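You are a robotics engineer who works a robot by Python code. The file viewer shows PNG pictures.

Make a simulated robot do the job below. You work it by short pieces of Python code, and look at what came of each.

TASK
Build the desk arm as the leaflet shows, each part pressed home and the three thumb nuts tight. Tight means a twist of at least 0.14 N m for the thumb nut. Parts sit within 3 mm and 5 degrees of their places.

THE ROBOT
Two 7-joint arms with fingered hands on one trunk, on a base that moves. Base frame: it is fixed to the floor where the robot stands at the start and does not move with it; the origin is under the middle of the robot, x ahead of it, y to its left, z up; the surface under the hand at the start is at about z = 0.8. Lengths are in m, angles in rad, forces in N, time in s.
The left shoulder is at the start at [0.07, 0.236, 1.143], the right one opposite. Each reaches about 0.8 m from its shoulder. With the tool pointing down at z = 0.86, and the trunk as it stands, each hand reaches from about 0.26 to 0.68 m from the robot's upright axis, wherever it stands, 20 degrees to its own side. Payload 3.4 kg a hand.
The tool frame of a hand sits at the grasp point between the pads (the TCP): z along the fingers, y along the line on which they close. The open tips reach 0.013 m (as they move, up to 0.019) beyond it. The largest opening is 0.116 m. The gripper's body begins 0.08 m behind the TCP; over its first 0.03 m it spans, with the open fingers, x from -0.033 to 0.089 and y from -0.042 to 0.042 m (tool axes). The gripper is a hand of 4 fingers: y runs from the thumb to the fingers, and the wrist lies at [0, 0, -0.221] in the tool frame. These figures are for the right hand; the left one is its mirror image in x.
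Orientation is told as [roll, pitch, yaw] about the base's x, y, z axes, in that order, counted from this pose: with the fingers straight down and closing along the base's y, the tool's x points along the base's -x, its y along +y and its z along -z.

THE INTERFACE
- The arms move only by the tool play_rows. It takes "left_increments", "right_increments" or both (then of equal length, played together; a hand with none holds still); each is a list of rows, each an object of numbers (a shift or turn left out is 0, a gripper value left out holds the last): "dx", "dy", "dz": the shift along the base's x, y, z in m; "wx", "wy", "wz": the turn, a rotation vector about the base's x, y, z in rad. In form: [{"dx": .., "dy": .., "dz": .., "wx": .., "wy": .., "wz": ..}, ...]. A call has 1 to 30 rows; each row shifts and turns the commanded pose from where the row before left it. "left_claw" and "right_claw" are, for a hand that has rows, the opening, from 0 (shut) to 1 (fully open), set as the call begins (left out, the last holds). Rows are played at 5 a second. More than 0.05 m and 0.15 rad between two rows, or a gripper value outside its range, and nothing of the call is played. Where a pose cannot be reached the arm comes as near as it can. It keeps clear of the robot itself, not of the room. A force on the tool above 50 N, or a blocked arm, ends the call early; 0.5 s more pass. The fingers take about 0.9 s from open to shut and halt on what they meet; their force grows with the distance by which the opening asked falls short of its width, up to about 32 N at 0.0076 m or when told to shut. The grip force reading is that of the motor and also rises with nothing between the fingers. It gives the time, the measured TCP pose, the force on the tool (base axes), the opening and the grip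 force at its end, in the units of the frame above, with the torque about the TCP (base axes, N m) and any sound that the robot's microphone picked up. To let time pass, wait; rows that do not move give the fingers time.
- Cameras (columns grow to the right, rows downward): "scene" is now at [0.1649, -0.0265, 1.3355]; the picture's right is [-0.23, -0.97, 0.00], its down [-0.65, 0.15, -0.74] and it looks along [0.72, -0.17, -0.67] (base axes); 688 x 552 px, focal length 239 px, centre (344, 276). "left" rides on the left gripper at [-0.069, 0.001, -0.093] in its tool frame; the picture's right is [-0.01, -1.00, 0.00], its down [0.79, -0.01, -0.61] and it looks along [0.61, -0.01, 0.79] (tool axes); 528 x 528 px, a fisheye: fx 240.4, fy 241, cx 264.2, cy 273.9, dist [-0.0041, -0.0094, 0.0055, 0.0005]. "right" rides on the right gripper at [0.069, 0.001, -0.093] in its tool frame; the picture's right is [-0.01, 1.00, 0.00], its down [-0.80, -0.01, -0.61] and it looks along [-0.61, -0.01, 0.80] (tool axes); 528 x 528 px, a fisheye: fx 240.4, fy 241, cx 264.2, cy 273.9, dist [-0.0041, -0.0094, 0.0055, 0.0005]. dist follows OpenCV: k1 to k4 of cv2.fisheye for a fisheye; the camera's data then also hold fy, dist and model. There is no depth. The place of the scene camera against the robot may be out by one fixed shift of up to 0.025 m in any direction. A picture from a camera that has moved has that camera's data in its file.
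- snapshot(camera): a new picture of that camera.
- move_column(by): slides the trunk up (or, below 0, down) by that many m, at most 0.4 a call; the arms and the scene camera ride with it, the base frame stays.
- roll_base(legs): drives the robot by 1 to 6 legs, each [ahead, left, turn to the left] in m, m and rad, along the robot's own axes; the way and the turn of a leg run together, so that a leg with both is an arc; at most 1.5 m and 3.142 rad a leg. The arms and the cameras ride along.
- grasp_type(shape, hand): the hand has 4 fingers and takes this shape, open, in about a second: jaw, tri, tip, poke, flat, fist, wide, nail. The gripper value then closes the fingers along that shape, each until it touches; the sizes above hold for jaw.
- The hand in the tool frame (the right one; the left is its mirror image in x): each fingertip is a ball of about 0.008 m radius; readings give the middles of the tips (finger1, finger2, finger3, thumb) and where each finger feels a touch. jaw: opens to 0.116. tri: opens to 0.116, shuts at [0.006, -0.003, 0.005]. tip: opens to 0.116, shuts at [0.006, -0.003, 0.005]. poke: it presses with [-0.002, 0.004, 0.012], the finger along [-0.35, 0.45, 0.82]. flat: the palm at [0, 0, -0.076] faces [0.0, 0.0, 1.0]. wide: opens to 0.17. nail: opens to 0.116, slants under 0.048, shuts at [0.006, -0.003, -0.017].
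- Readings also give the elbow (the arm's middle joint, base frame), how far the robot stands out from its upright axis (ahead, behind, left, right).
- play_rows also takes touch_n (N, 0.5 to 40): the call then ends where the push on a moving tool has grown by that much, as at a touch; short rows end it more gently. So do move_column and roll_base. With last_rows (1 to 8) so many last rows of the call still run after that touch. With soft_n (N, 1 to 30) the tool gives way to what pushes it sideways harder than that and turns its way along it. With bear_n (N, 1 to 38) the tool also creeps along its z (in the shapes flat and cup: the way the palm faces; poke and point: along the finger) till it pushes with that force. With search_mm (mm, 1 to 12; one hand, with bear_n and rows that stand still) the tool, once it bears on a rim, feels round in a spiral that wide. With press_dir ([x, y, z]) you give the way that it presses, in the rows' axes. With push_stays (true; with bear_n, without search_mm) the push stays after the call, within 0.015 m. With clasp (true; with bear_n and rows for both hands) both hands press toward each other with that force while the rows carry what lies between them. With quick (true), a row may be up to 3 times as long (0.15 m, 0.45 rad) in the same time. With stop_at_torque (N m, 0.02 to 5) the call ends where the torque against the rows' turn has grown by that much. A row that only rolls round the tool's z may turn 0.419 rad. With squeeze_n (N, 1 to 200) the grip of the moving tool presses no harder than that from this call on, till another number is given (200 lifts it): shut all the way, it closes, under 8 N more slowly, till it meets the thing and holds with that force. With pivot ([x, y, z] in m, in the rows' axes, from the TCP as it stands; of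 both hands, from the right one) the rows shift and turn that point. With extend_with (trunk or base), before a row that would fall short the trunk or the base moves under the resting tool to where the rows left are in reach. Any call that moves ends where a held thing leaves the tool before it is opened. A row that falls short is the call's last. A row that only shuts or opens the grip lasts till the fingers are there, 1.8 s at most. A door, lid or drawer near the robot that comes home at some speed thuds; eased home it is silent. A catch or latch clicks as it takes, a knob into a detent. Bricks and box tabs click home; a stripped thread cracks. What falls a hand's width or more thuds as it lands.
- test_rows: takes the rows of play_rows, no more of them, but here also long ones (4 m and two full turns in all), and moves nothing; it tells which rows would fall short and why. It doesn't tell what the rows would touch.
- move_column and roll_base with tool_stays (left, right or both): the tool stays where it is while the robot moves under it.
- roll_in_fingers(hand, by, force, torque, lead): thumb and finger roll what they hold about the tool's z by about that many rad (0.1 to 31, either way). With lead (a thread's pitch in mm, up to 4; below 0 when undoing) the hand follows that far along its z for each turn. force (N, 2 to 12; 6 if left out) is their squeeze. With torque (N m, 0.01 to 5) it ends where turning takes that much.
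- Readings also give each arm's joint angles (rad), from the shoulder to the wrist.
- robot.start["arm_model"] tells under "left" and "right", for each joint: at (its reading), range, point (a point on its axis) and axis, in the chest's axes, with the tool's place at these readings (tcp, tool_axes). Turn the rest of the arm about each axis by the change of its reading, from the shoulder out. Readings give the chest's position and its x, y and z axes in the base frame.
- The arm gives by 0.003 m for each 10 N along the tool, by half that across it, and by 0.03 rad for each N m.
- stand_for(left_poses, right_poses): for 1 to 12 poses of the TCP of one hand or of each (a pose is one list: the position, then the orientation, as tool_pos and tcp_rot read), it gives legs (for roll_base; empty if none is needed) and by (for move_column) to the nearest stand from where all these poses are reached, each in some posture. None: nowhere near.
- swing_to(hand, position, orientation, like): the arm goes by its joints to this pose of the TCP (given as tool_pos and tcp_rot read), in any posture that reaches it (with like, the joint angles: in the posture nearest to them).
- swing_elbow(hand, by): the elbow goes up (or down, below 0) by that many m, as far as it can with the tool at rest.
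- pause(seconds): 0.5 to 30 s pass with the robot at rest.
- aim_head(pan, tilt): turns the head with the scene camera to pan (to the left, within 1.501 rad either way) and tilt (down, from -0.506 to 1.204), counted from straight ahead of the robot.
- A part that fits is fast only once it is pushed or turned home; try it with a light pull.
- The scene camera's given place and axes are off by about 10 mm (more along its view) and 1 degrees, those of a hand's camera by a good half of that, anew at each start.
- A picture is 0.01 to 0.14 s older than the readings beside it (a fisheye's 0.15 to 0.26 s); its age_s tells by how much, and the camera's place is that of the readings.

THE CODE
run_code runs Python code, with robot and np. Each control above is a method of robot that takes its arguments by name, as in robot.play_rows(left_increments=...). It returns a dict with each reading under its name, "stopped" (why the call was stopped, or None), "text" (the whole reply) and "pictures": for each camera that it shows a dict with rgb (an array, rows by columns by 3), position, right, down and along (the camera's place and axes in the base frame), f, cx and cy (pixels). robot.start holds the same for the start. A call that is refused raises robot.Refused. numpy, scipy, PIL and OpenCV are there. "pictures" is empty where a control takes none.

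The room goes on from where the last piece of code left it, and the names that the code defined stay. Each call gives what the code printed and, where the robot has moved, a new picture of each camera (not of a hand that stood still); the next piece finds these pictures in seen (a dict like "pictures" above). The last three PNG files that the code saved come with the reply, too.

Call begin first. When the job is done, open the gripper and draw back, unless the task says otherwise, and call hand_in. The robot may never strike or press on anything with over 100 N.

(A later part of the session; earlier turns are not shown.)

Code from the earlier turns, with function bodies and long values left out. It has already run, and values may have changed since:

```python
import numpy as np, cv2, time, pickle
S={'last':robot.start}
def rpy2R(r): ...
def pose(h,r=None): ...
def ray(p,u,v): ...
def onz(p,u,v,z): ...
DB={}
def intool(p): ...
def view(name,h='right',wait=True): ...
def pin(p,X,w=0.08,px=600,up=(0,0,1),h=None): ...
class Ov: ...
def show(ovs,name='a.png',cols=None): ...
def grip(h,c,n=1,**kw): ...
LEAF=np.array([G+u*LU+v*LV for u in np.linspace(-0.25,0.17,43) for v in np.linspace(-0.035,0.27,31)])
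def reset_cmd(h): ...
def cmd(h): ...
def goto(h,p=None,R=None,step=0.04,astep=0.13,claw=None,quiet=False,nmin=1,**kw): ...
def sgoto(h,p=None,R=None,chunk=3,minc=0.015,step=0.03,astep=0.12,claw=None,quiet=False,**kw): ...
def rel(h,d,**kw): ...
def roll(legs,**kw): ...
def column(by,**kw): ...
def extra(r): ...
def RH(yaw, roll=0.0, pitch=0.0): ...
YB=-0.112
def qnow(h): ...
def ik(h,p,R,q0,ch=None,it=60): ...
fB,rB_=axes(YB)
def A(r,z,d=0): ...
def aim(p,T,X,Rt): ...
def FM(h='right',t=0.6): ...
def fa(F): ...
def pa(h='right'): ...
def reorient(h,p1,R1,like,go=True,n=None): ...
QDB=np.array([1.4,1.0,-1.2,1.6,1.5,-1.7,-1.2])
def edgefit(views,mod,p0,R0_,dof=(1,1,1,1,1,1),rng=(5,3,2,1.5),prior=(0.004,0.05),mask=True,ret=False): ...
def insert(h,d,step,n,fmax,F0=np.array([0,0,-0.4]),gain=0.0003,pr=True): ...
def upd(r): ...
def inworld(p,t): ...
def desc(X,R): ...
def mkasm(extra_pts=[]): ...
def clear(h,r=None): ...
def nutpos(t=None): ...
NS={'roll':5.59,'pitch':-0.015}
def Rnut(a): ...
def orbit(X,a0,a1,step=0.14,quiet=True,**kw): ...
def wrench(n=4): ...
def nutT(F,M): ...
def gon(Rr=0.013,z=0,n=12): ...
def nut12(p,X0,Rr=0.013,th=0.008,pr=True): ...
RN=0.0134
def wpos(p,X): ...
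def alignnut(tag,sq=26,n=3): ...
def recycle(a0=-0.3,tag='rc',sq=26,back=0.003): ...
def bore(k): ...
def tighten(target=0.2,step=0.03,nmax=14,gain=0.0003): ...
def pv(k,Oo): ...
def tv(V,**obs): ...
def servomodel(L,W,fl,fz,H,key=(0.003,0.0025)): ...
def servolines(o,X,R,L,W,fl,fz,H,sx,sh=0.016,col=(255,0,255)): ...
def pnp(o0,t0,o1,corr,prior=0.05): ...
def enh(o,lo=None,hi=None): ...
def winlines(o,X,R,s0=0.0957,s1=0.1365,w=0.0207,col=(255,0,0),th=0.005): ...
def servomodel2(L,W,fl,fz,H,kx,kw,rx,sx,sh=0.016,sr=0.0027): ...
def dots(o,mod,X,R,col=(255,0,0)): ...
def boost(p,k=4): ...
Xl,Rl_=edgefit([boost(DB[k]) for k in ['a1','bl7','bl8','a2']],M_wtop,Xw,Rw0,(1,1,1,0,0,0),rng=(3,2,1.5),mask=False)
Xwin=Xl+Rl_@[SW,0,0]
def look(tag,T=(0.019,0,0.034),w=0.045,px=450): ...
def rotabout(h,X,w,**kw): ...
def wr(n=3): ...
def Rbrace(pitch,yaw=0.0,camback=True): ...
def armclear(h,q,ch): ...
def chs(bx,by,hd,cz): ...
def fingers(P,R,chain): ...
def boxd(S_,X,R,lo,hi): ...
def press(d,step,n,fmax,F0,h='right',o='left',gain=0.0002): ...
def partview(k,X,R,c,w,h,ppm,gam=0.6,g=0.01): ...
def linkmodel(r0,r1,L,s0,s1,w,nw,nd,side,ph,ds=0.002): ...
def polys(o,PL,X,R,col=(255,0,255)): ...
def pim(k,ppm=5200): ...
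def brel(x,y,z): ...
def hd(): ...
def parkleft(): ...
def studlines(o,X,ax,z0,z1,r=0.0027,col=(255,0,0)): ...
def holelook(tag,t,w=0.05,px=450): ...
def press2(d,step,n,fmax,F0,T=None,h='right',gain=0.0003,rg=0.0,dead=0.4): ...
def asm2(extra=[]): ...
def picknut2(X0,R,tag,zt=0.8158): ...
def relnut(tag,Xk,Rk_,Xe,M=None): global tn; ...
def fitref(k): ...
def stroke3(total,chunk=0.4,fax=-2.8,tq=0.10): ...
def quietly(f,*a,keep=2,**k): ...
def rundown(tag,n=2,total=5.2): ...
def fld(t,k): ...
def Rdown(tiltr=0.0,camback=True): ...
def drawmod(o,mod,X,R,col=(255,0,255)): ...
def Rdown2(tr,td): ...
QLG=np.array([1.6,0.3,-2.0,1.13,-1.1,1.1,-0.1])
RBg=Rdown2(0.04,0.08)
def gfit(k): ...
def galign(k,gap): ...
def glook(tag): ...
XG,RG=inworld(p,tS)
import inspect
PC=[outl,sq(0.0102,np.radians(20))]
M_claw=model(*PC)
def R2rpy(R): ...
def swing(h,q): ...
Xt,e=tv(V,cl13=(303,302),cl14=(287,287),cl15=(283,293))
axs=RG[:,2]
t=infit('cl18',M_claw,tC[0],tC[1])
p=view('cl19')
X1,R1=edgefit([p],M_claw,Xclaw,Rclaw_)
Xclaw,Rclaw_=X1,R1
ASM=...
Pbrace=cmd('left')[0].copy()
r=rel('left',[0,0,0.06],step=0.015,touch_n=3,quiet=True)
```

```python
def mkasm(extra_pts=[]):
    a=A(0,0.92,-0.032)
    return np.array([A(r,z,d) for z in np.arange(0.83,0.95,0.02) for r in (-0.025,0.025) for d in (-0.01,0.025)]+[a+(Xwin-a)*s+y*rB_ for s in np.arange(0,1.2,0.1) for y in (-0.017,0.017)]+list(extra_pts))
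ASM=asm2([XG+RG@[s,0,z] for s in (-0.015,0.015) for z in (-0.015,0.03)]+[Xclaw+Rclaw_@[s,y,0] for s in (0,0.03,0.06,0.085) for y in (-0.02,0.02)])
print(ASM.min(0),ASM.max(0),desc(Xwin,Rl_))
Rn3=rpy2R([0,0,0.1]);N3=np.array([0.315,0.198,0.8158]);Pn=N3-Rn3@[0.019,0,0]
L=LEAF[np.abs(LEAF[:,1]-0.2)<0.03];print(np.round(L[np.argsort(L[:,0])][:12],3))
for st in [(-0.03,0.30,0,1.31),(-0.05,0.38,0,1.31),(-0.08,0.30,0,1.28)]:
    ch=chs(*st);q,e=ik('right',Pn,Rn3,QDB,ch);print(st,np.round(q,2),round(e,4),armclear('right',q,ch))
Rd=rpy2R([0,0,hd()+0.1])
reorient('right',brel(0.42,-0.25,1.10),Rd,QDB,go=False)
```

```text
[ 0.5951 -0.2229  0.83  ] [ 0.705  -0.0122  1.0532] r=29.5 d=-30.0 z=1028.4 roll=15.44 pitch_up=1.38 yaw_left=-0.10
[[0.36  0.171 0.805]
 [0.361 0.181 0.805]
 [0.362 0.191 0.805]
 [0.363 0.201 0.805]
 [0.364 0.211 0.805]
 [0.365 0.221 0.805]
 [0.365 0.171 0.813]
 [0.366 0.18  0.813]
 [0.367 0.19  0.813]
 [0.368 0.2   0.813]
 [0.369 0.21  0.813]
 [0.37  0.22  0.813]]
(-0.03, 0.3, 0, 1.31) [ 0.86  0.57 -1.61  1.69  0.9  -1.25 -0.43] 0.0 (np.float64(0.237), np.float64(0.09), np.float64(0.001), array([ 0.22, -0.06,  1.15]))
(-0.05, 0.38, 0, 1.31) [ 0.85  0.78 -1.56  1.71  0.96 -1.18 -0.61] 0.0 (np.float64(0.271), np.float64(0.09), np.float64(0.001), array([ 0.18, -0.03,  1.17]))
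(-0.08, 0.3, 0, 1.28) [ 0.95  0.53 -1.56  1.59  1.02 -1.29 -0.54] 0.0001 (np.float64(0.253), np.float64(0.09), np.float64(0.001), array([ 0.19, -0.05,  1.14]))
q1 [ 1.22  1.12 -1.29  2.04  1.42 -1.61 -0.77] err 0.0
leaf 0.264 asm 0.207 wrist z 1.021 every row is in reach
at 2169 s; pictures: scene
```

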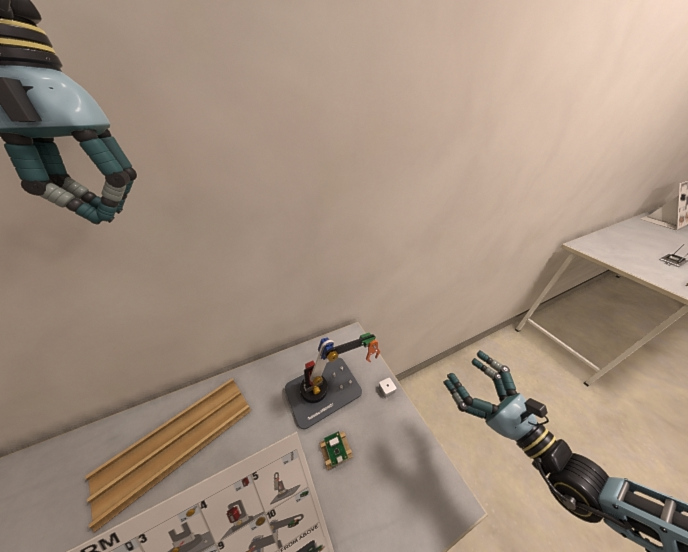

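```python
reorient('right',brel(0.42,-0.25,1.10),Rd,QDB)
r=upd(robot.grasp_type(shape='tip',hand='right'));reset_cmd('right')
r=grip('right',0.32,n=4);print(r['right_fingertips'])
sgoto('right',brel(0.36,-0.22,1.17))
roll([[0,0,-hd()]])
bx,by,h=S['last']['robot x, y, heading']
roll([[-0.04-bx,0.36-by,0]])
column(-0.04)
print(clear('right'),clear('left'),pose('right')[0])
```

```text
q1 [ 1.22  1.12 -1.29  2.04  1.42 -1.61 -0.77] err 0.0
leaf 0.264 asm 0.207 wrist z 1.021 every row is in reach
t=2178.3 right p=[0.2995, -0.2999, 1.0998] rpy=[-0.002, 0.005, -0.69] F=[-0.5, -0.2, -0.3] M=[-0.01, 0.01, 0.0] w=0.0732 g=0.0 stop=None right zturn: [3.84, -2.094]
[ 0.705  0.942 -0.675  2.061  1.208 -1.897 -0.831]
t=2181.4 right p=[0.2994, -0.3, 1.0995] rpy=[-0.001, 0.004, -0.689] F=[-0.2, 0.6, 0.3] M=[0.0, 0.02, -0.02] w=0.0373 g=0.0 stop=None left_mean force: [-0.15, 0.15, 0.01] | right_mean force: [0.06, -0.03, 0.0] | right zturn: [3.84, -2.094]
[[0.019, 0.0272, 0.0037], [-0.0189, 0.0263, 0.005], [-0.0184, -0.027, 0.0052], [0.0184, -0.027, 0.005]]
t=2183.3 right p=[0.2823, -0.2377, 1.1705] rpy=[-0.002, 0.004, -0.691] F=[-0.6, -0.5, 0.2] M=[-0.01, -0.04, 0.03] w=0.0375 g=0.1 stop=None right zturn: [3.491, -2.443] {'up': 0.461, 'fore': 0.438, 'hand': 0.343, 'cam': 0.392, 'wz': 0.535, 'aF': 0.445, 'aH': 0.372, 'aC': 0.422}
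base [0.1845, 0.1683, -0.002] None 
base [-0.0376, 0.3609, -0.003] None 
chest [-0.0362, 0.3637, 1.3166] None 
{'up': 0.339, 'fore': 0.287, 'hand': 0.164, 'cam': 0.274, 'wz': 0.495, 'aF': 0.41, 'aH': 0.369, 'aC': 0.436} {'up': 0.509, 'fore': 0.591, 'hand': 0.449, 'cam': 0.514, 'wz': 0.752, 'aF': 0.988, 'aH': 0.936, 'aC': 0.969} [0.3199 0.144  1.1304]
at 2190 s; pictures: scene, right, left
```

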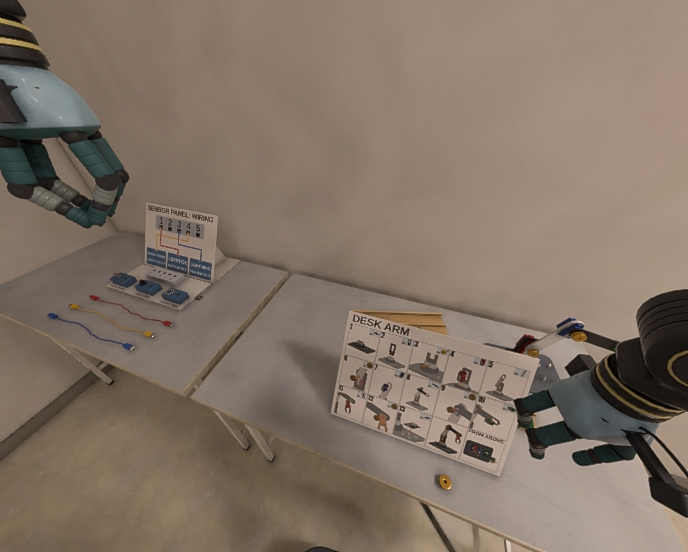

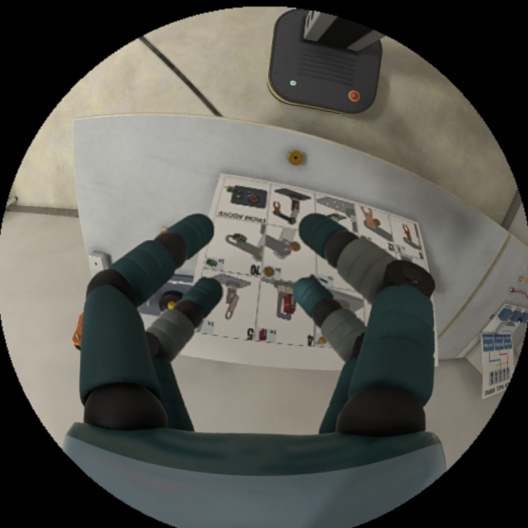

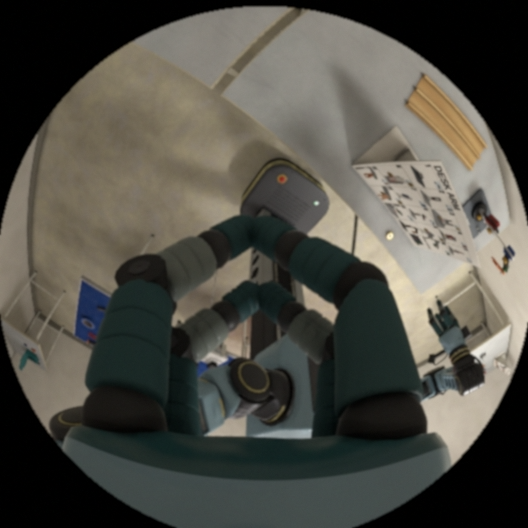

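```python
p=view('nc0');X0=onz(p,296,157,0.814);print(X0)
sgoto('right',np.array([0.30,0.15,0.93]),rpy2R([0,0,0.1]));view('lf1')
Rn3=rpy2R([0,0,-2.45])
sgoto('right',np.array([0.30,0.18,0.93]),rpy2R([0,0,-1.2]));print(qnow('right'))
sgoto('right',np.r_[X0[:2],0.89]-Rn3@[0.019,0,0],Rn3);print(qnow('right'))
p=view('nc1')
show([Ov(p,X0,[0,-1,0],[-1,0,0],0.14,0.14,5000).grid(0.01)])
```

```text
[0.3151 0.2025 0.814 ]
t=2193.4 right p=[0.2995, 0.1503, 0.9303] rpy=[-0.001, 0.002, 0.096] F=[0.5, -1.0, 0.3] M=[0.01, 0.0, -0.04] w=0.0375 g=0.1 stop=None right zturn: [4.363, -2.443] {'up': 0.348, 'fore': 0.172, 'hand': 0.083, 'cam': 0.193, 'wz': 0.295, 'aF': 0.352, 'aH': 0.343, 'aC': 0.421}
t=2197.8 right p=[0.3, 0.1792, 0.9323] rpy=[0.0, -0.006, -1.198] F=[-0.1, 0.3, -0.4] M=[-0.01, 0.02, 0.02] w=0.0375 g=0.1 stop=None right zturn: [2.967, -3.84] {'up': 0.316, 'fore': 0.176, 'hand': 0.086, 'cam': 0.164, 'wz': 0.297, 'aF': 0.368, 'aH': 0.359, 'aC': 0.441}
[ 0.541  0.932 -1.049  2.189  0.902 -1.59   0.716]
t=2201.9 right p=[0.3009, 0.1917, 0.8901] rpy=[0.003, -0.003, -2.448] F=[-0.3, -0.1, -0.3] M=[0.01, -0.02, -0.01] w=0.0375 g=0.0 stop=None right zturn: [2.094, -5.236] {'up': 0.311, 'fore': 0.155, 'hand': 0.065, 'cam': 0.074, 'wz': 0.255, 'aF': 0.368, 'aH': 0.365, 'aC': 0.372}
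[ 0.319  0.782 -0.902  2.079  0.721 -1.613  1.855]
at 2202 s; pictures: scene, right, a.png
```

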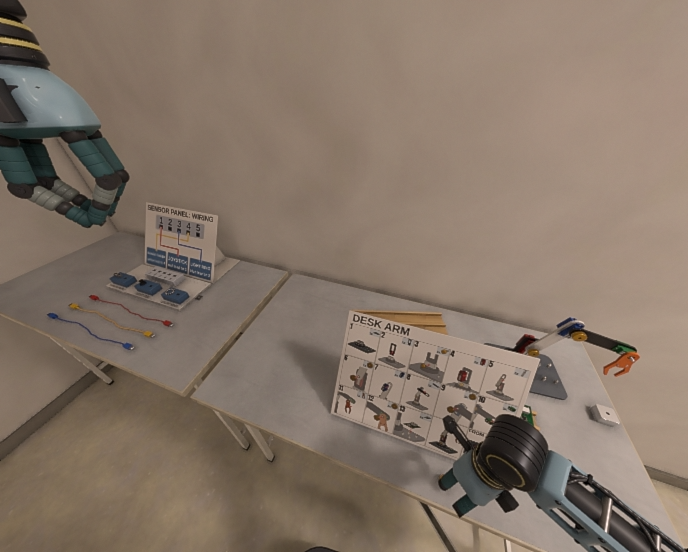

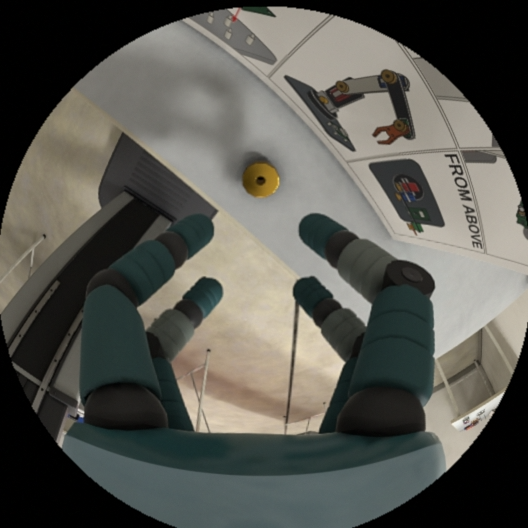

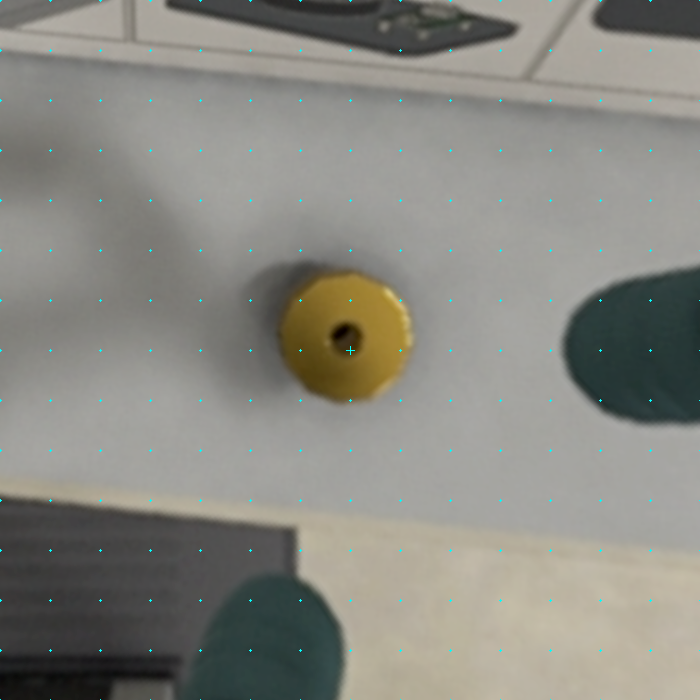

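```python
X0=X0+[0.0026,0.001,0]
tn=picknut2(X0,Rn3,'nd');print(tn,clear('right'))
```

```text
nut12 [19.6   1.28 24.48] phase 18.2 6] deg n 65 / 80 med px 0.06
nut [0.3179 0.2028 0.814 ] by size z 0.8138132046621677
nut12 [19.23  0.31  6.33] phase 13.9 1] deg n 67 / 80 med px 0.06
t=2207.5 right p=[0.3037, 0.1924, 0.8155] rpy=[-0.005, 0.0, -2.504] F=[0.5, 0.8, -0.6] M=[0.02, 0.0, -0.02] w=0.0375 g=0.1 stop=None right zturn: [1.92, -5.411]
t=2209.8 right p=[0.3036, 0.1928, 0.8151] rpy=[-0.005, 0.0, -2.504] F=[0.3, -0.5, -0.2] M=[-0.01, 0.01, -0.02] w=0.0153 g=23.6 stop=None left_mean force: [-0.03, -0.06, 0.09] | right_mean force: [-0.1, 0.02, 0.17] | right_touch: [[0.0191, 0.0119, 0.0038], -, -, [0.0179, -0.013, 0.0038]] | right zturn: [1.92, -5.411]
[[0.0186, 0.0167, 0.0035], [-0.019, 0.0044, 0.0041], [-0.0194, -0.005, 0.0039], [0.0183, -0.0168, 0.0036]]
nut12 [17.92 -0.01  0.3 ] phase 9.2 6] deg n 59 / 80 med px 0.08
[ 0.0179 -0.      0.0003] {'up': 0.306, 'fore': 0.127, 'hand': 0.038, 'cam': 0.044, 'wz': 0.203, 'aF': 0.359, 'aH': 0.36, 'aC': 0.361}
at 2211 s; pictures: scene, right, a.png
```

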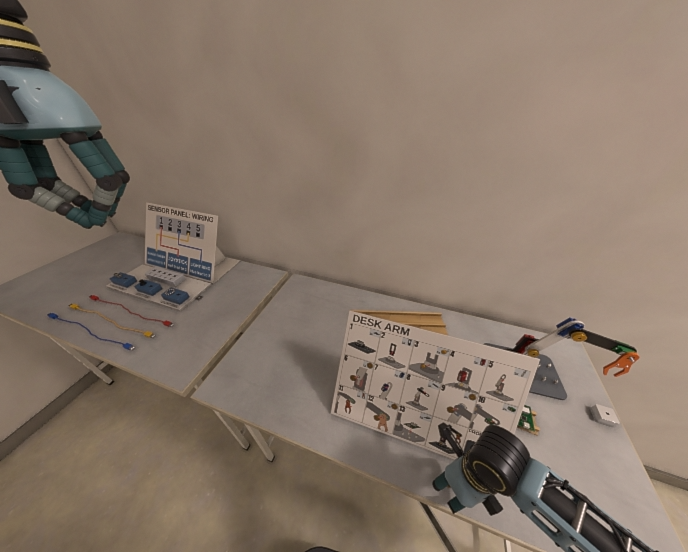

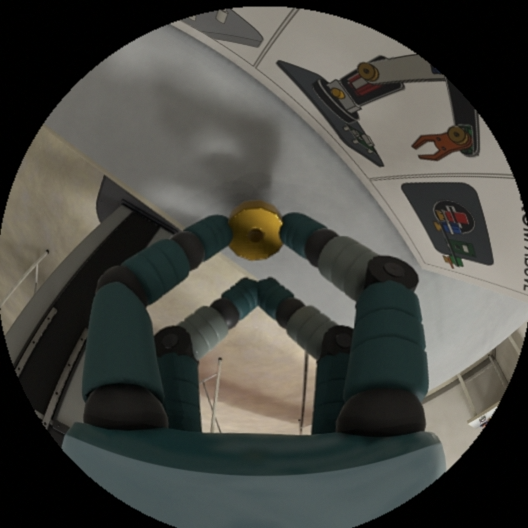

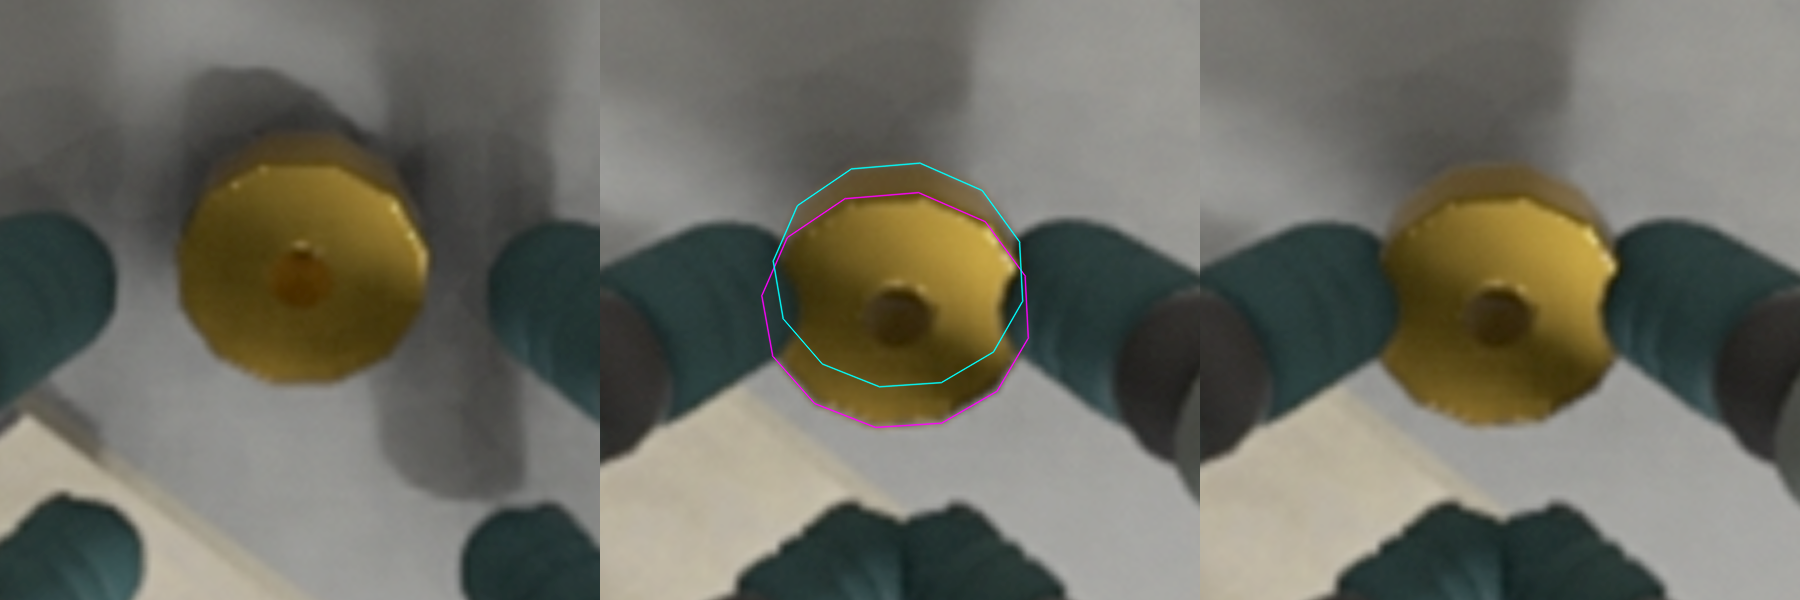

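```python
sgoto('right',np.array([0.29,0.17,0.93]),quiet=True)
sgoto('right',np.array([0.30,0.15,1.03]),rpy2R([0,0,-1.2]),quiet=True)
sgoto('right',brel(0.36,-0.22,1.13),rpy2R([0,0,0.1]));print(qnow('right'))
column(1.35-S['last']['chest position'][2])
bx,by,h=S['last']['robot x, y, heading']
roll([[0.18-bx,0.168-by,0]])
roll([[0,0,-0.8-hd()]])
p=view('nd1');nut12(p,tn,RN)
sgoto('right',np.array([0.33,-0.30,1.10]));print(qnow('right'))
NS['pitch']=-0.018
reorient('right',np.array([0.44,-0.28,1.05]),Rnut(0.0),np.array([1.0,0.96,-1.95,1.68,-1.78,-0.86,-1.8]),go=False)
```

```text
t=2221.4 right p=[0.3226, 0.1407, 1.1295] rpy=[-0.002, 0.001, 0.099] F=[-0.7, -0.7, -0.8] M=[-0.03, -0.03, 0.01] w=0.0147 g=24.4 stop=None right_touch: [[0.0192, 0.0114, 0.004], -, -, [0.0184, -0.0125, 0.0036]] | right zturn: [3.491, -2.443] {'up': 0.351, 'fore': 0.287, 'hand': 0.161, 'cam': 0.271, 'wz': 0.494, 'aF': 0.411, 'aH': 0.365, 'aC': 0.432}
[ 1.089  1.103 -0.918  2.29   1.552 -1.871 -0.555]
chest [-0.0372, 0.3635, 1.3512] None right_touch: [[0.0187, 0.012, 0.0044], -, -, [0.0182, -0.0128, 0.0044]]
base [0.1773, 0.1696, -0.0] None right_touch: [[0.0191, 0.0121, 0.0039], -, -, [0.0185, -0.0128, 0.004]]
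base [0.1752, 0.1735, -0.793] None right_touch: [[0.0191, 0.0127, 0.0039], -, -, [0.0188, -0.0126, 0.0038]]
nut12 [18.05 -0.39  0.35] phase 7.9 4] deg n 60 / 80 med px 0.07
t=2230.5 right p=[0.3285, -0.303, 1.0983] rpy=[-0.002, 0.006, -0.697] F=[0.4, -0.1, 0.1] M=[0.0, -0.02, 0.02] w=0.0147 g=24.0 stop=None right_touch: [[0.0186, 0.0115, 0.0046], -, -, [0.0183, -0.0127, 0.0042]] | right zturn: [3.84, -2.269] {'up': 0.463, 'fore': 0.421, 'hand': 0.355, 'cam': 0.381, 'wz': 0.463, 'aF': 0.373, 'aH': 0.304, 'aC': 0.351}
[ 1.03   0.937 -1.03   1.957  1.312 -1.768 -0.761]
q1 [ 1.04  1.02 -1.95  1.76 -1.76 -0.77 -1.85] err 0.0
leaf 0.245 asm 0.179 wrist z 1.022 every row is in reach
at 2230 s; pictures: scene, right, left
```

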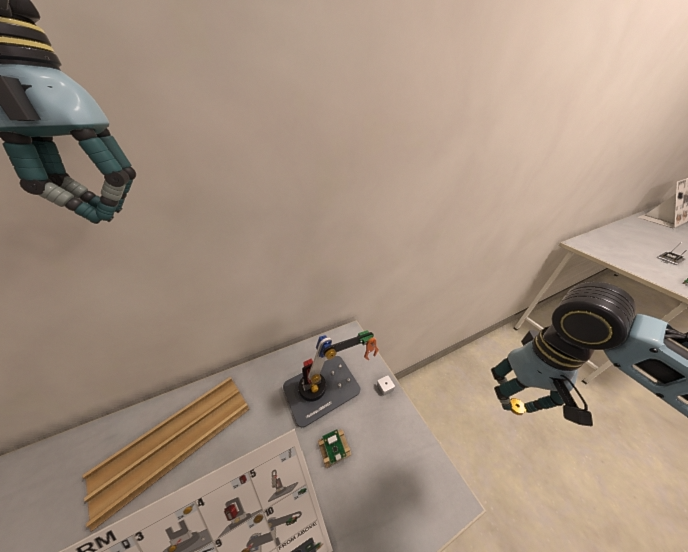

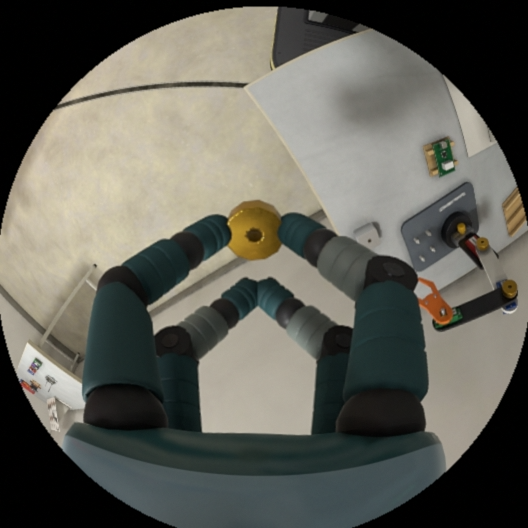

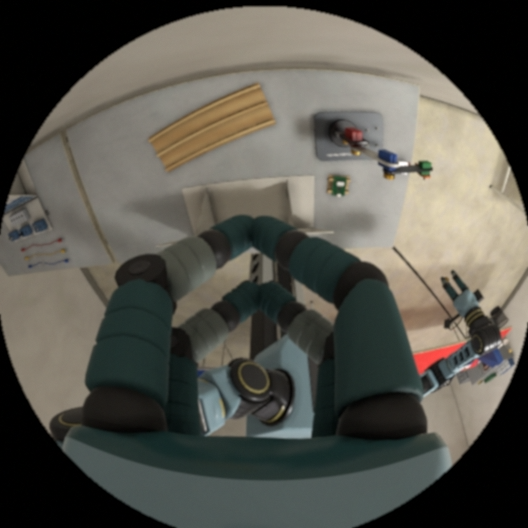

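```python
print(RH(YB,0,0.04)[:,2],Rclaw_[:,2],RG[:,2])
sg=np.sign(RH(YB,0,0.04)[2,2])
NS['pitch']=sg*0.036;NS['yaw']=-0.028
def Rnut(a): return RH(NS['yaw'],a,NS['pitch'])
print(Rnut(0)[:,2])
reorient('right',np.array([0.44,-0.28,1.05]),Rnut(0.7),np.array([1.0,0.96,-1.95,1.68,-1.78,-0.86,-1.1]))
NS['roll']=0.7
p=view('nd2');nut12(p,tn,RN)
```

```text
[ 0.9986 -0.0354 -0.04  ] [ 0.998  -0.0519  0.0354] [ 0.9988 -0.026   0.0411]
[ 0.999 -0.028  0.036]
q1 [ 1.03  1.01 -1.96  1.74 -1.78 -0.8  -1.13] err 0.0
leaf 0.24 asm 0.179 wrist z 1.017 every row is in reach
t=2239.4 right p=[0.4424, -0.2808, 1.0499] rpy=[-1.61, 0.87, 1.513] F=[-0.3, -0.1, -0.9] M=[0.03, 0.01, 0.0] w=0.0146 g=24.0 stop=None right_touch: [[0.0188, 0.0123, 0.0048], -, -, [0.018, -0.0129, 0.0039]] | right zturn: [4.014, -1.92]
[ 1.208  0.97  -2.169  1.761 -1.672 -0.873 -1.154]
nut12 [17.87 -0.43  0.82] phase 7.6 8] deg n 58 / 80 med px 0.03
at 2240 s; pictures: scene, right
```

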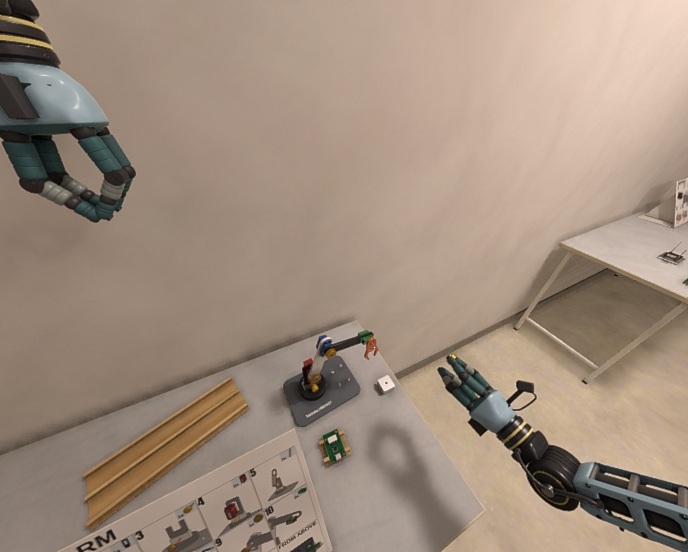

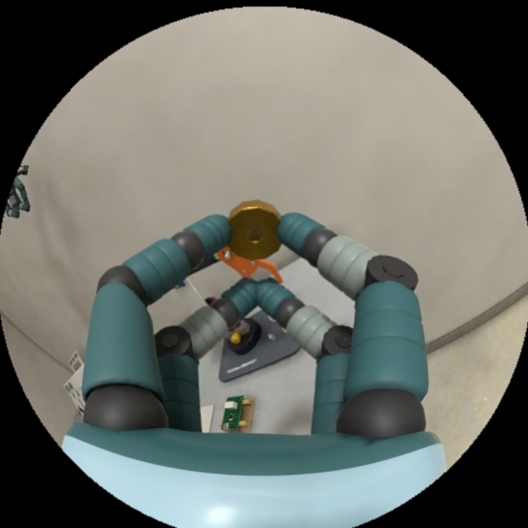

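```python
tn=np.array([0.018,-0.0003,0.0005])
Pb0=Pbrace+0.016*fB
reorient('left',Pb0+[0,0,0.19],RBg,QLG)
sgoto('left',Pb0+[0,0,0.07],minc=0.0,quiet=True)
r=goto('left',Pb0,step=0.01,touch_n=2.5,quiet=True);assert not r['stopped']
F0l=FM('left',1.0)
r=goto('left',cmd('left')[0]-0.009*fB,step=0.003,touch_n=2.0,quiet=True);print(pa('left'),r['stopped'])
r=insert('left',-fB,0.001,14,1.0,F0=F0l)
```

```text
q1 [ 1.94  0.34 -1.96  1.05 -1.05  1.51 -0.18] err 0.0
leaf 0.299 asm 0.185 wrist z 1.466 every row is in reach
t=2249.1 left p=[0.6721, -0.1509, 1.219] rpy=[-0.035, 0.079, -0.031] F=[-0.6, 0.1, 0.1] M=[-0.01, -0.01, -0.02] w=0.0 g=20.1 stop=None right_touch: [[0.02, 0.0124, 0.0045], -, -, [0.0183, -0.0129, 0.0036]] | left zturn: [2.793, -3.316]
[ 2.018  0.33  -2.079  1.086 -0.953  1.459 -0.194]
[ 0.1132 -0.0104  1.027 ] None
0 [ 0.1121 -0.0122  1.0272] [ 0.2 -0.1  0.5] [0.01, -0.01, 0.0]  
1 [ 0.1125 -0.0133  1.0284] [-0.   0.2  0.3] [0.01, 0.0, 0.0]  
2 [ 0.1121 -0.0146  1.0273] [-0.   0.1  0.4] [0.04, -0.02, -0.02]  
3 [ 0.1121 -0.0146  1.0273] [0.1 0.2 0.2] [0.01, 0.04, 0.01]  
4 [ 0.1119 -0.0156  1.0273] [0.3 0.2 0.2] [-0.03, 0.0, 0.02]  
5 [ 0.1138 -0.0177  1.0268] [0.  0.8 0.5] [0.01, 0.02, -0.03]  
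6 [ 0.1135 -0.0181  1.0271] [0.1 1.1 0.6] [0.0, -0.01, 0.01]
at 2267 s; pictures: scene, left
```

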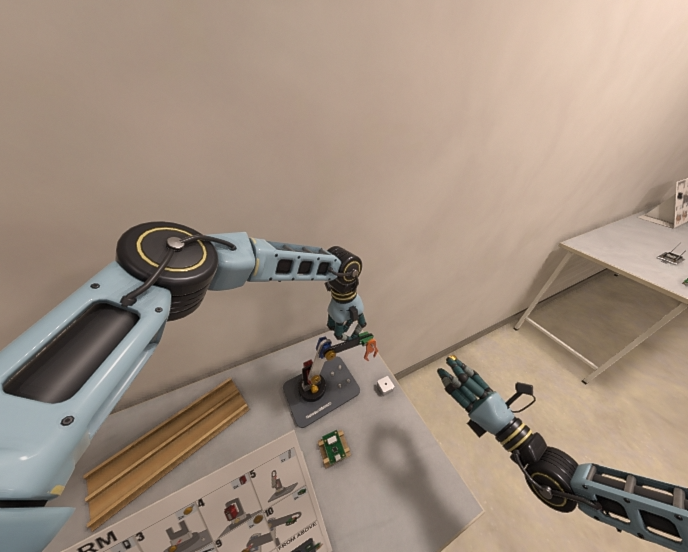

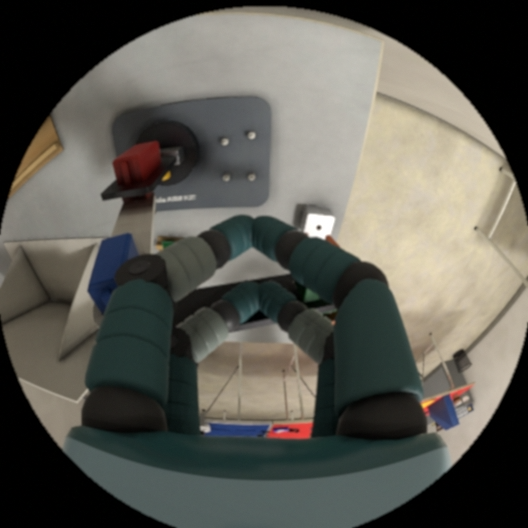

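```python
ax=Rnut(0)[:,2]
sgoto('right',Xt-0.09*ax-Rnut(0.0)@tn,Rnut(0.0));NS['roll']=0.0;print(qnow('right'))
orbit(Xt-0.035*ax-0.025*Rnut(0.6)[:,0],0.0,0.6);view('nd3')
orbit(Xt-0.035*ax-0.06*Rnut(0.0)[:,0],0.6,0.0);view('nd4')
r=orbit(Xt-0.035*ax-0.018*Rnut(-0.8)[:,0],0.0,-0.8);view('nd5');print(qnow('right'),extra(r))
V={k:pin(DB[k],Xt,0.04,600).grid(0.005) for k in ['nd3','nd4','nd5']}
show(list(V.values()))
```

```text
t=2270.1 right p=[0.5069, -0.1913, 0.9886] rpy=[3.121, 1.533, -0.047] F=[-0.1, 0.5, -0.2] M=[-0.04, -0.01, -0.02] w=0.0151 g=23.8 stop=None right_touch: [[0.0192, 0.0117, 0.0041], -, -, [0.0182, -0.0129, 0.0043]] | right zturn: [5.061, -0.873] {'up': 0.448, 'fore': 0.239, 'hand': 0.201, 'cam': 0.234, 'wz': 0.124, 'aF': 0.26, 'aH': 0.155, 'aC': 0.168}
[ 0.941  0.602 -2.047  1.529 -1.52  -0.949 -2.08 ]
[ 0.984  0.456 -2.035  1.295 -1.513 -0.89  -2.735] right_touch: [[0.0194, 0.0119, 0.0036], -, -, [0.0189, -0.0128, 0.0041]] | right zturn: [5.585, -0.175]
at 2276 s; pictures: scene, right, a.png
```

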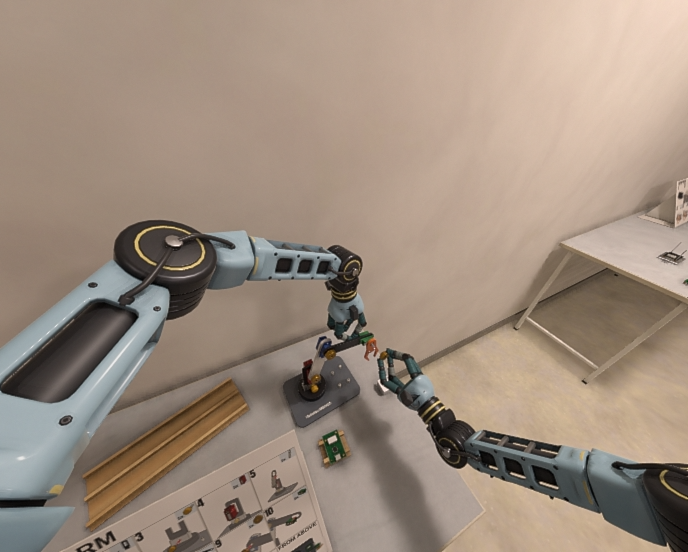

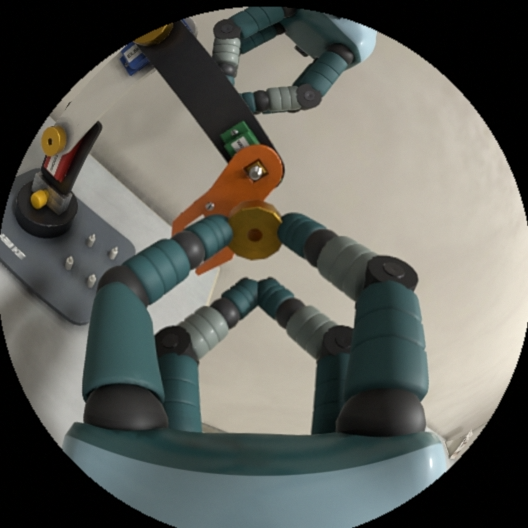

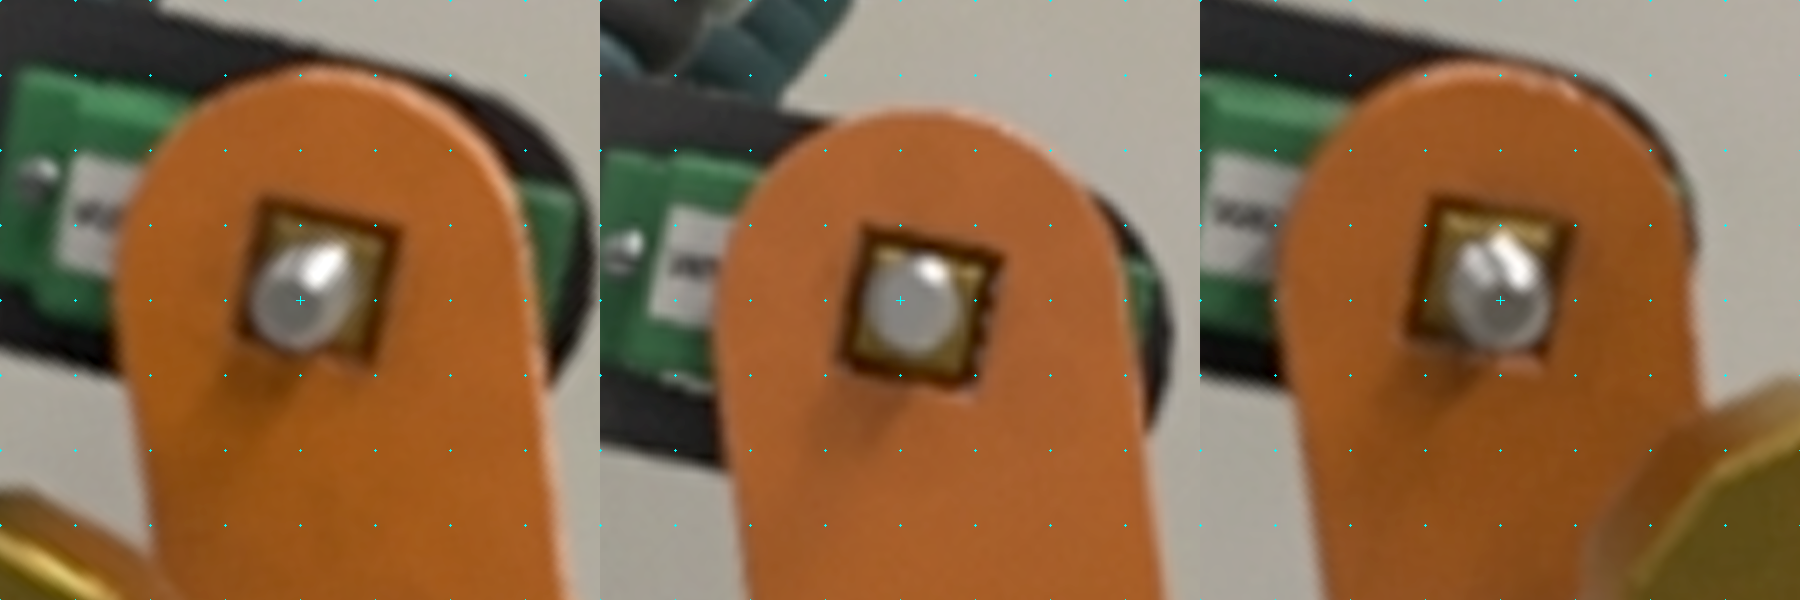

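```python
Xt2,e=tv(V,nd3=(294,310),nd4=(310,311),nd5=(302,308));print(desc(Xt2,RG),e)
p=DB['nd5'];tn_,_=nut12(p,tn,RN);tn=np.array([tn_[0],tn_[1],0.0005])
o_,d_=ray(*V['nd5'].uv(302,308));Xs=o_+d_*((Xt2-o_)@d_)/(d_@d_);print(desc(Xs,RG))
P1,R1=aim(p,tn,Xs-0.017*ax,Rnut(-0.8))
goto('right',P1-0.006*ax,R1,step=0.008,quiet=True)
goto('right',P1,R1,step=0.002,touch_n=2)
F0=FM('right',1.0);print(nutpos(),F0)
r=press2(ax,0.001,14,2.8,F0)
print(nutpos(),pa('left'),fa(np.array(r['left_mean force'])))
p=view('nd6');nut12(p,tn,RN)
show([pin(intool(p),tn,0.06,700,up=(1,0,0))])
```

```text
r=158.2 d=-78.8 z=1007.8 roll=102.26 pitch_up=-1.02 yaw_left=2.19 [0.0005, 0.0006, 0.0002]
nut12 [18.09 -0.38  0.44] phase 7.0 8] deg n 58 / 80 med px 0.05
r=158.2 d=-78.7 z=1007.9 roll=102.26 pitch_up=-1.02 yaw_left=2.19
t=2278.4 right p=[0.5778, -0.2035, 0.9962] rpy=[1.62, 0.771, -1.564] F=[0.2, 0.5, 0.3] M=[0.0, -0.01, 0.03] w=0.0151 g=24.2 stop=None right_touch: [[0.0185, 0.0122, 0.0043], -, -, [0.0188, -0.0134, 0.0045]] | right zturn: [5.76, -0.175]
[ 156.4  -95.4 1008.6] [-0.12 -0.02 -0.31]
0 [ 0.1724 -0.0949  0.9954] [-0.1  0.4  0.6] M [0.02 0.01 0.01] 
1 [ 0.1707 -0.0919  0.9946] [-0.2  0.   0.4] M [-0.    0.01 -0.01] 
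2 [ 0.1702 -0.0932  0.9955] [-0.1 -0.2  0. ] M [ 0.02 -0.01  0.02] 
3 [ 0.1714 -0.0916  0.9956] [-0.  -0.6  0.1] M [ 0.   -0.01 -0.03] 
4 [ 0.1699 -0.0892  0.9956] [ 0.1 -1.5  0.4] M [0.03 0.02 0.  ] 
5 [ 0.1706 -0.0889  0.9958] [-0.2 -0.5  0.4] M [-0.03 -0.    0.01] 
6 [ 0.1703 -0.0885  0.996 ] [ 0.2 -0.   0.6] M [ 0.01 -0.02 -0.01] 
7 [ 0.1702 -0.0859  0.9963] [0.8 0.4 1. ] M [ 0.03  0.02 -0.03] 
8 [ 0.1703 -0.0859  0.9962] [1.3 0.7 1.4] M [ 0.02  0.01 -0.07] 
9 [ 0.1707 -0.0871  0.9964] [ 1.  -1.5  1.4] M [ 0.05  0.   -0.02] 
10 [ 0.1711 -0.0848  0.9956] [ 1.1 -2.6  1.1] M [0.1  0.04 0.01] 
11 [ 0.1712 -0.0843  0.9957] [ 0.8 -3.1  0.9] M [ 0.1  -0.04  0.03] 
[ 158.   -84.4 1008.1] [ 0.1116 -0.016   1.0284] [-0.2  2.7 -0.2]
nut12 [18.59 -0.36 -0.82] phase 7.5 3] deg n 56 / 80 med px 0.11
at 2291 s; pictures: scene, right, a.png
```

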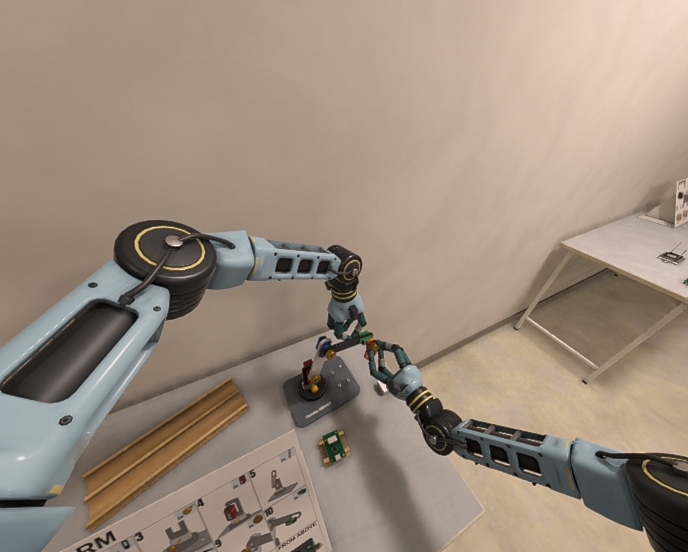

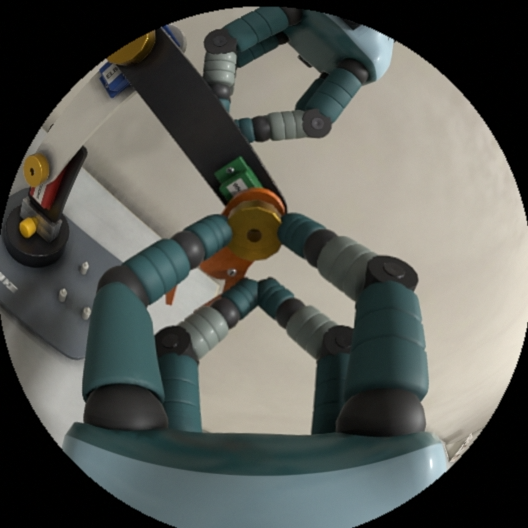

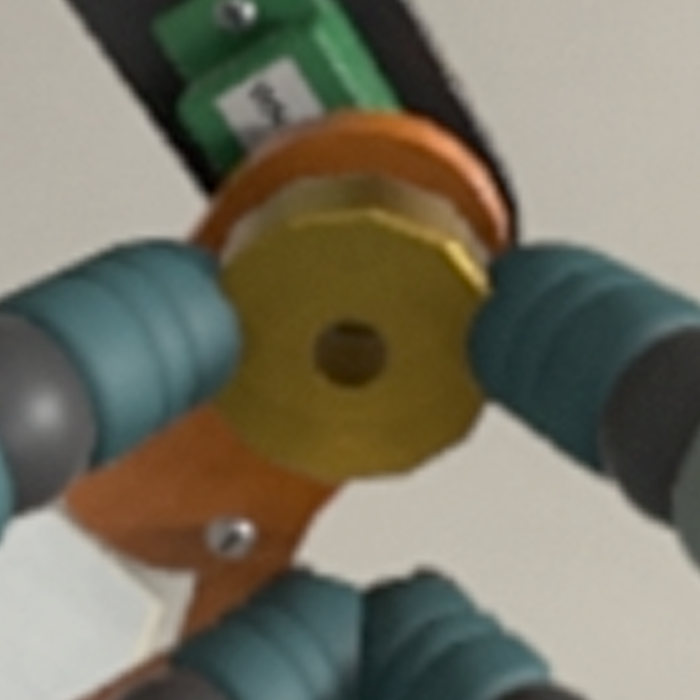

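```python
r=stroke3(5.4)
print(qnow('right'),clear('right'))
```

```text
roll -0.40 [ 158.9  -84.1 1009. ] Ft [ 0.5 -0.4 -3.7] T -0.022 w 0.0148 [[19.4, 12.0, 3.9], [18.0, -13.1, 4.2]]  
roll -0.00 [ 157.9  -84.9 1008.7] Ft [ 0.5  0.5 -3.1] T -0.038 w 0.0148 [[18.6, 12.5, 4.0], [18.0, -12.5, 3.1]]  
roll 0.40 [ 158.8  -84.3 1008.3] Ft [ 0.3  1.  -2.9] T -0.009 w 0.0148 [[19.2, 12.1, 4.5], [17.8, -13.0, 3.9]]  
roll 0.80 [ 159.1  -85.  1007.8] Ft [-0.1  1.3 -2.6] T -0.045 w 0.0148 [[19.3, 12.5, 3.6], [18.3, -12.9, 4.2]]  
roll 1.20 [ 158.6  -85.3 1009.6] Ft [-0.8  0.7 -2.4] T -0.005 w 0.0149 [[18.6, 11.8, 4.1], [18.5, -13.6, 4.5]]  
roll 1.60 [ 158.1  -85.  1008.2] Ft [-0.3  1.3 -2.9] T -0.005 w 0.015 [[19.2, 12.0, 4.5], [18.6, -12.8, 3.8]]  
roll 2.00 [ 159.6  -85.2 1006.8] Ft [-0.7  1.4 -3. ] T -0.007 w 0.015 [[19.5, 11.9, 3.4], [18.4, -13.3, 4.8]]  
roll 2.40 [ 158.4  -84.3 1008.3] Ft [-0.2  0.9 -2.3] T -0.007 w 0.0148 [[18.8, 11.5, 4.1], [18.1, -13.2, 3.6]]  
roll 2.80 [ 158.2  -84.7 1008.3] Ft [ 0.9  0.4 -2.6] T -0.017 w 0.0148 [[18.9, 12.1, 3.8], [18.4, -13.3, 4.1]]  
roll 3.20 [ 157.9  -86.  1006.7] Ft [ 0.2  0.6 -2. ] T -0.030 w 0.0147 [[17.5, 12.4, 3.9], [18.2, -13.4, 4.6]]  
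roll 3.60 [ 157.6  -84.5 1007. ] Ft [ 0.   2.  -3.4] T -0.024 w 0.0147 [[18.1, 11.8, 4.3], [18.4, -12.0, 4.7]]  
roll 4.00 [ 158.1  -83.6 1008.3] Ft [ 1.  -0.4 -2.4] T -0.040 w 0.0147 [[17.5, 11.7, 4.6], [17.9, -12.9, 4.0]]  
roll 4.40 [ 157.2  -83.4 1006.3] Ft [ 0.4  1.  -3. ] T -0.006 w 0.0147 [[18.6, 12.2, 4.2], [17.6, -12.9, 3.6]]  
roll 4.80 [ 158.7  -83.1 1008.2] Ft [-0.2  0.5 -3. ] T -0.045 w 0.0147 [[17.5, 12.1, 5.0], [17.9, -13.5, 4.4]]  
[ 0.89   0.457 -1.791  1.314 -1.597 -0.723  2.796] {'up': 0.42, 'fore': 0.229, 'hand': 0.218, 'cam': 0.176, 'wz': 0.143, 'aF': 0.176, 'aH': 0.071, 'aC': 0.081}
at 2314 s; pictures: scene, right
```

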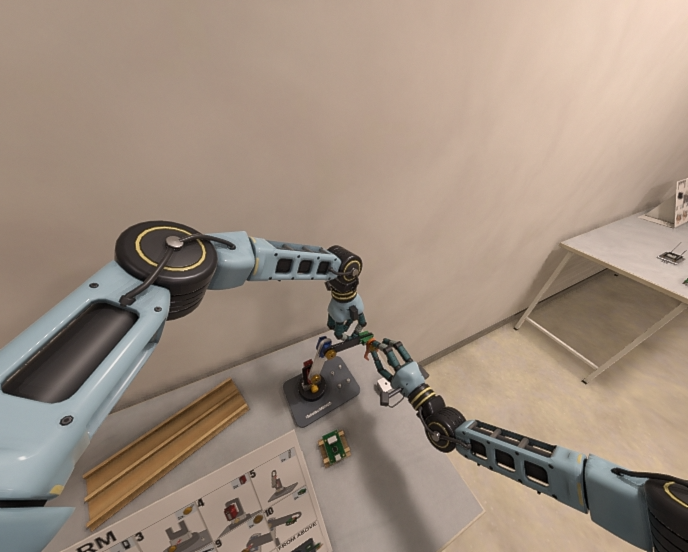

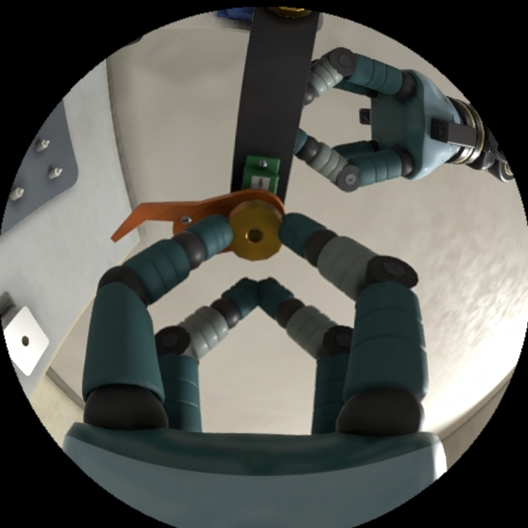

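```python
r=press2(-ax,0.0007,9,1.2,F0)
print(nutpos(),fa(np.array(r['left_mean force'])))
```

```text
0 [ 0.1768 -0.0834  1.007 ] [-0.  -2.9  0.8] M [ 0.04 -0.04  0.04] 
1 [ 0.1772 -0.0852  1.0066] [-0.2 -2.   1.2] M [ 0.06 -0.03  0.01] 
2 [ 0.1757 -0.0855  1.0068] [ 0.3 -0.1  0.4] M [ 0.01 -0.01 -0.04] 
3 [ 0.1757 -0.0855  1.0068] [0.1 0.2 0.5] M [ 0.05 -0.02 -0.01] 
4 [ 0.1756 -0.0867  1.0071] [0.1 1.3 0.2] M [ 0.03 -0.01 -0.03] 
[ 157.5  -86.3 1008.3] [ 0.   0.1 -0. ]
at 2321 s; pictures: scene
```

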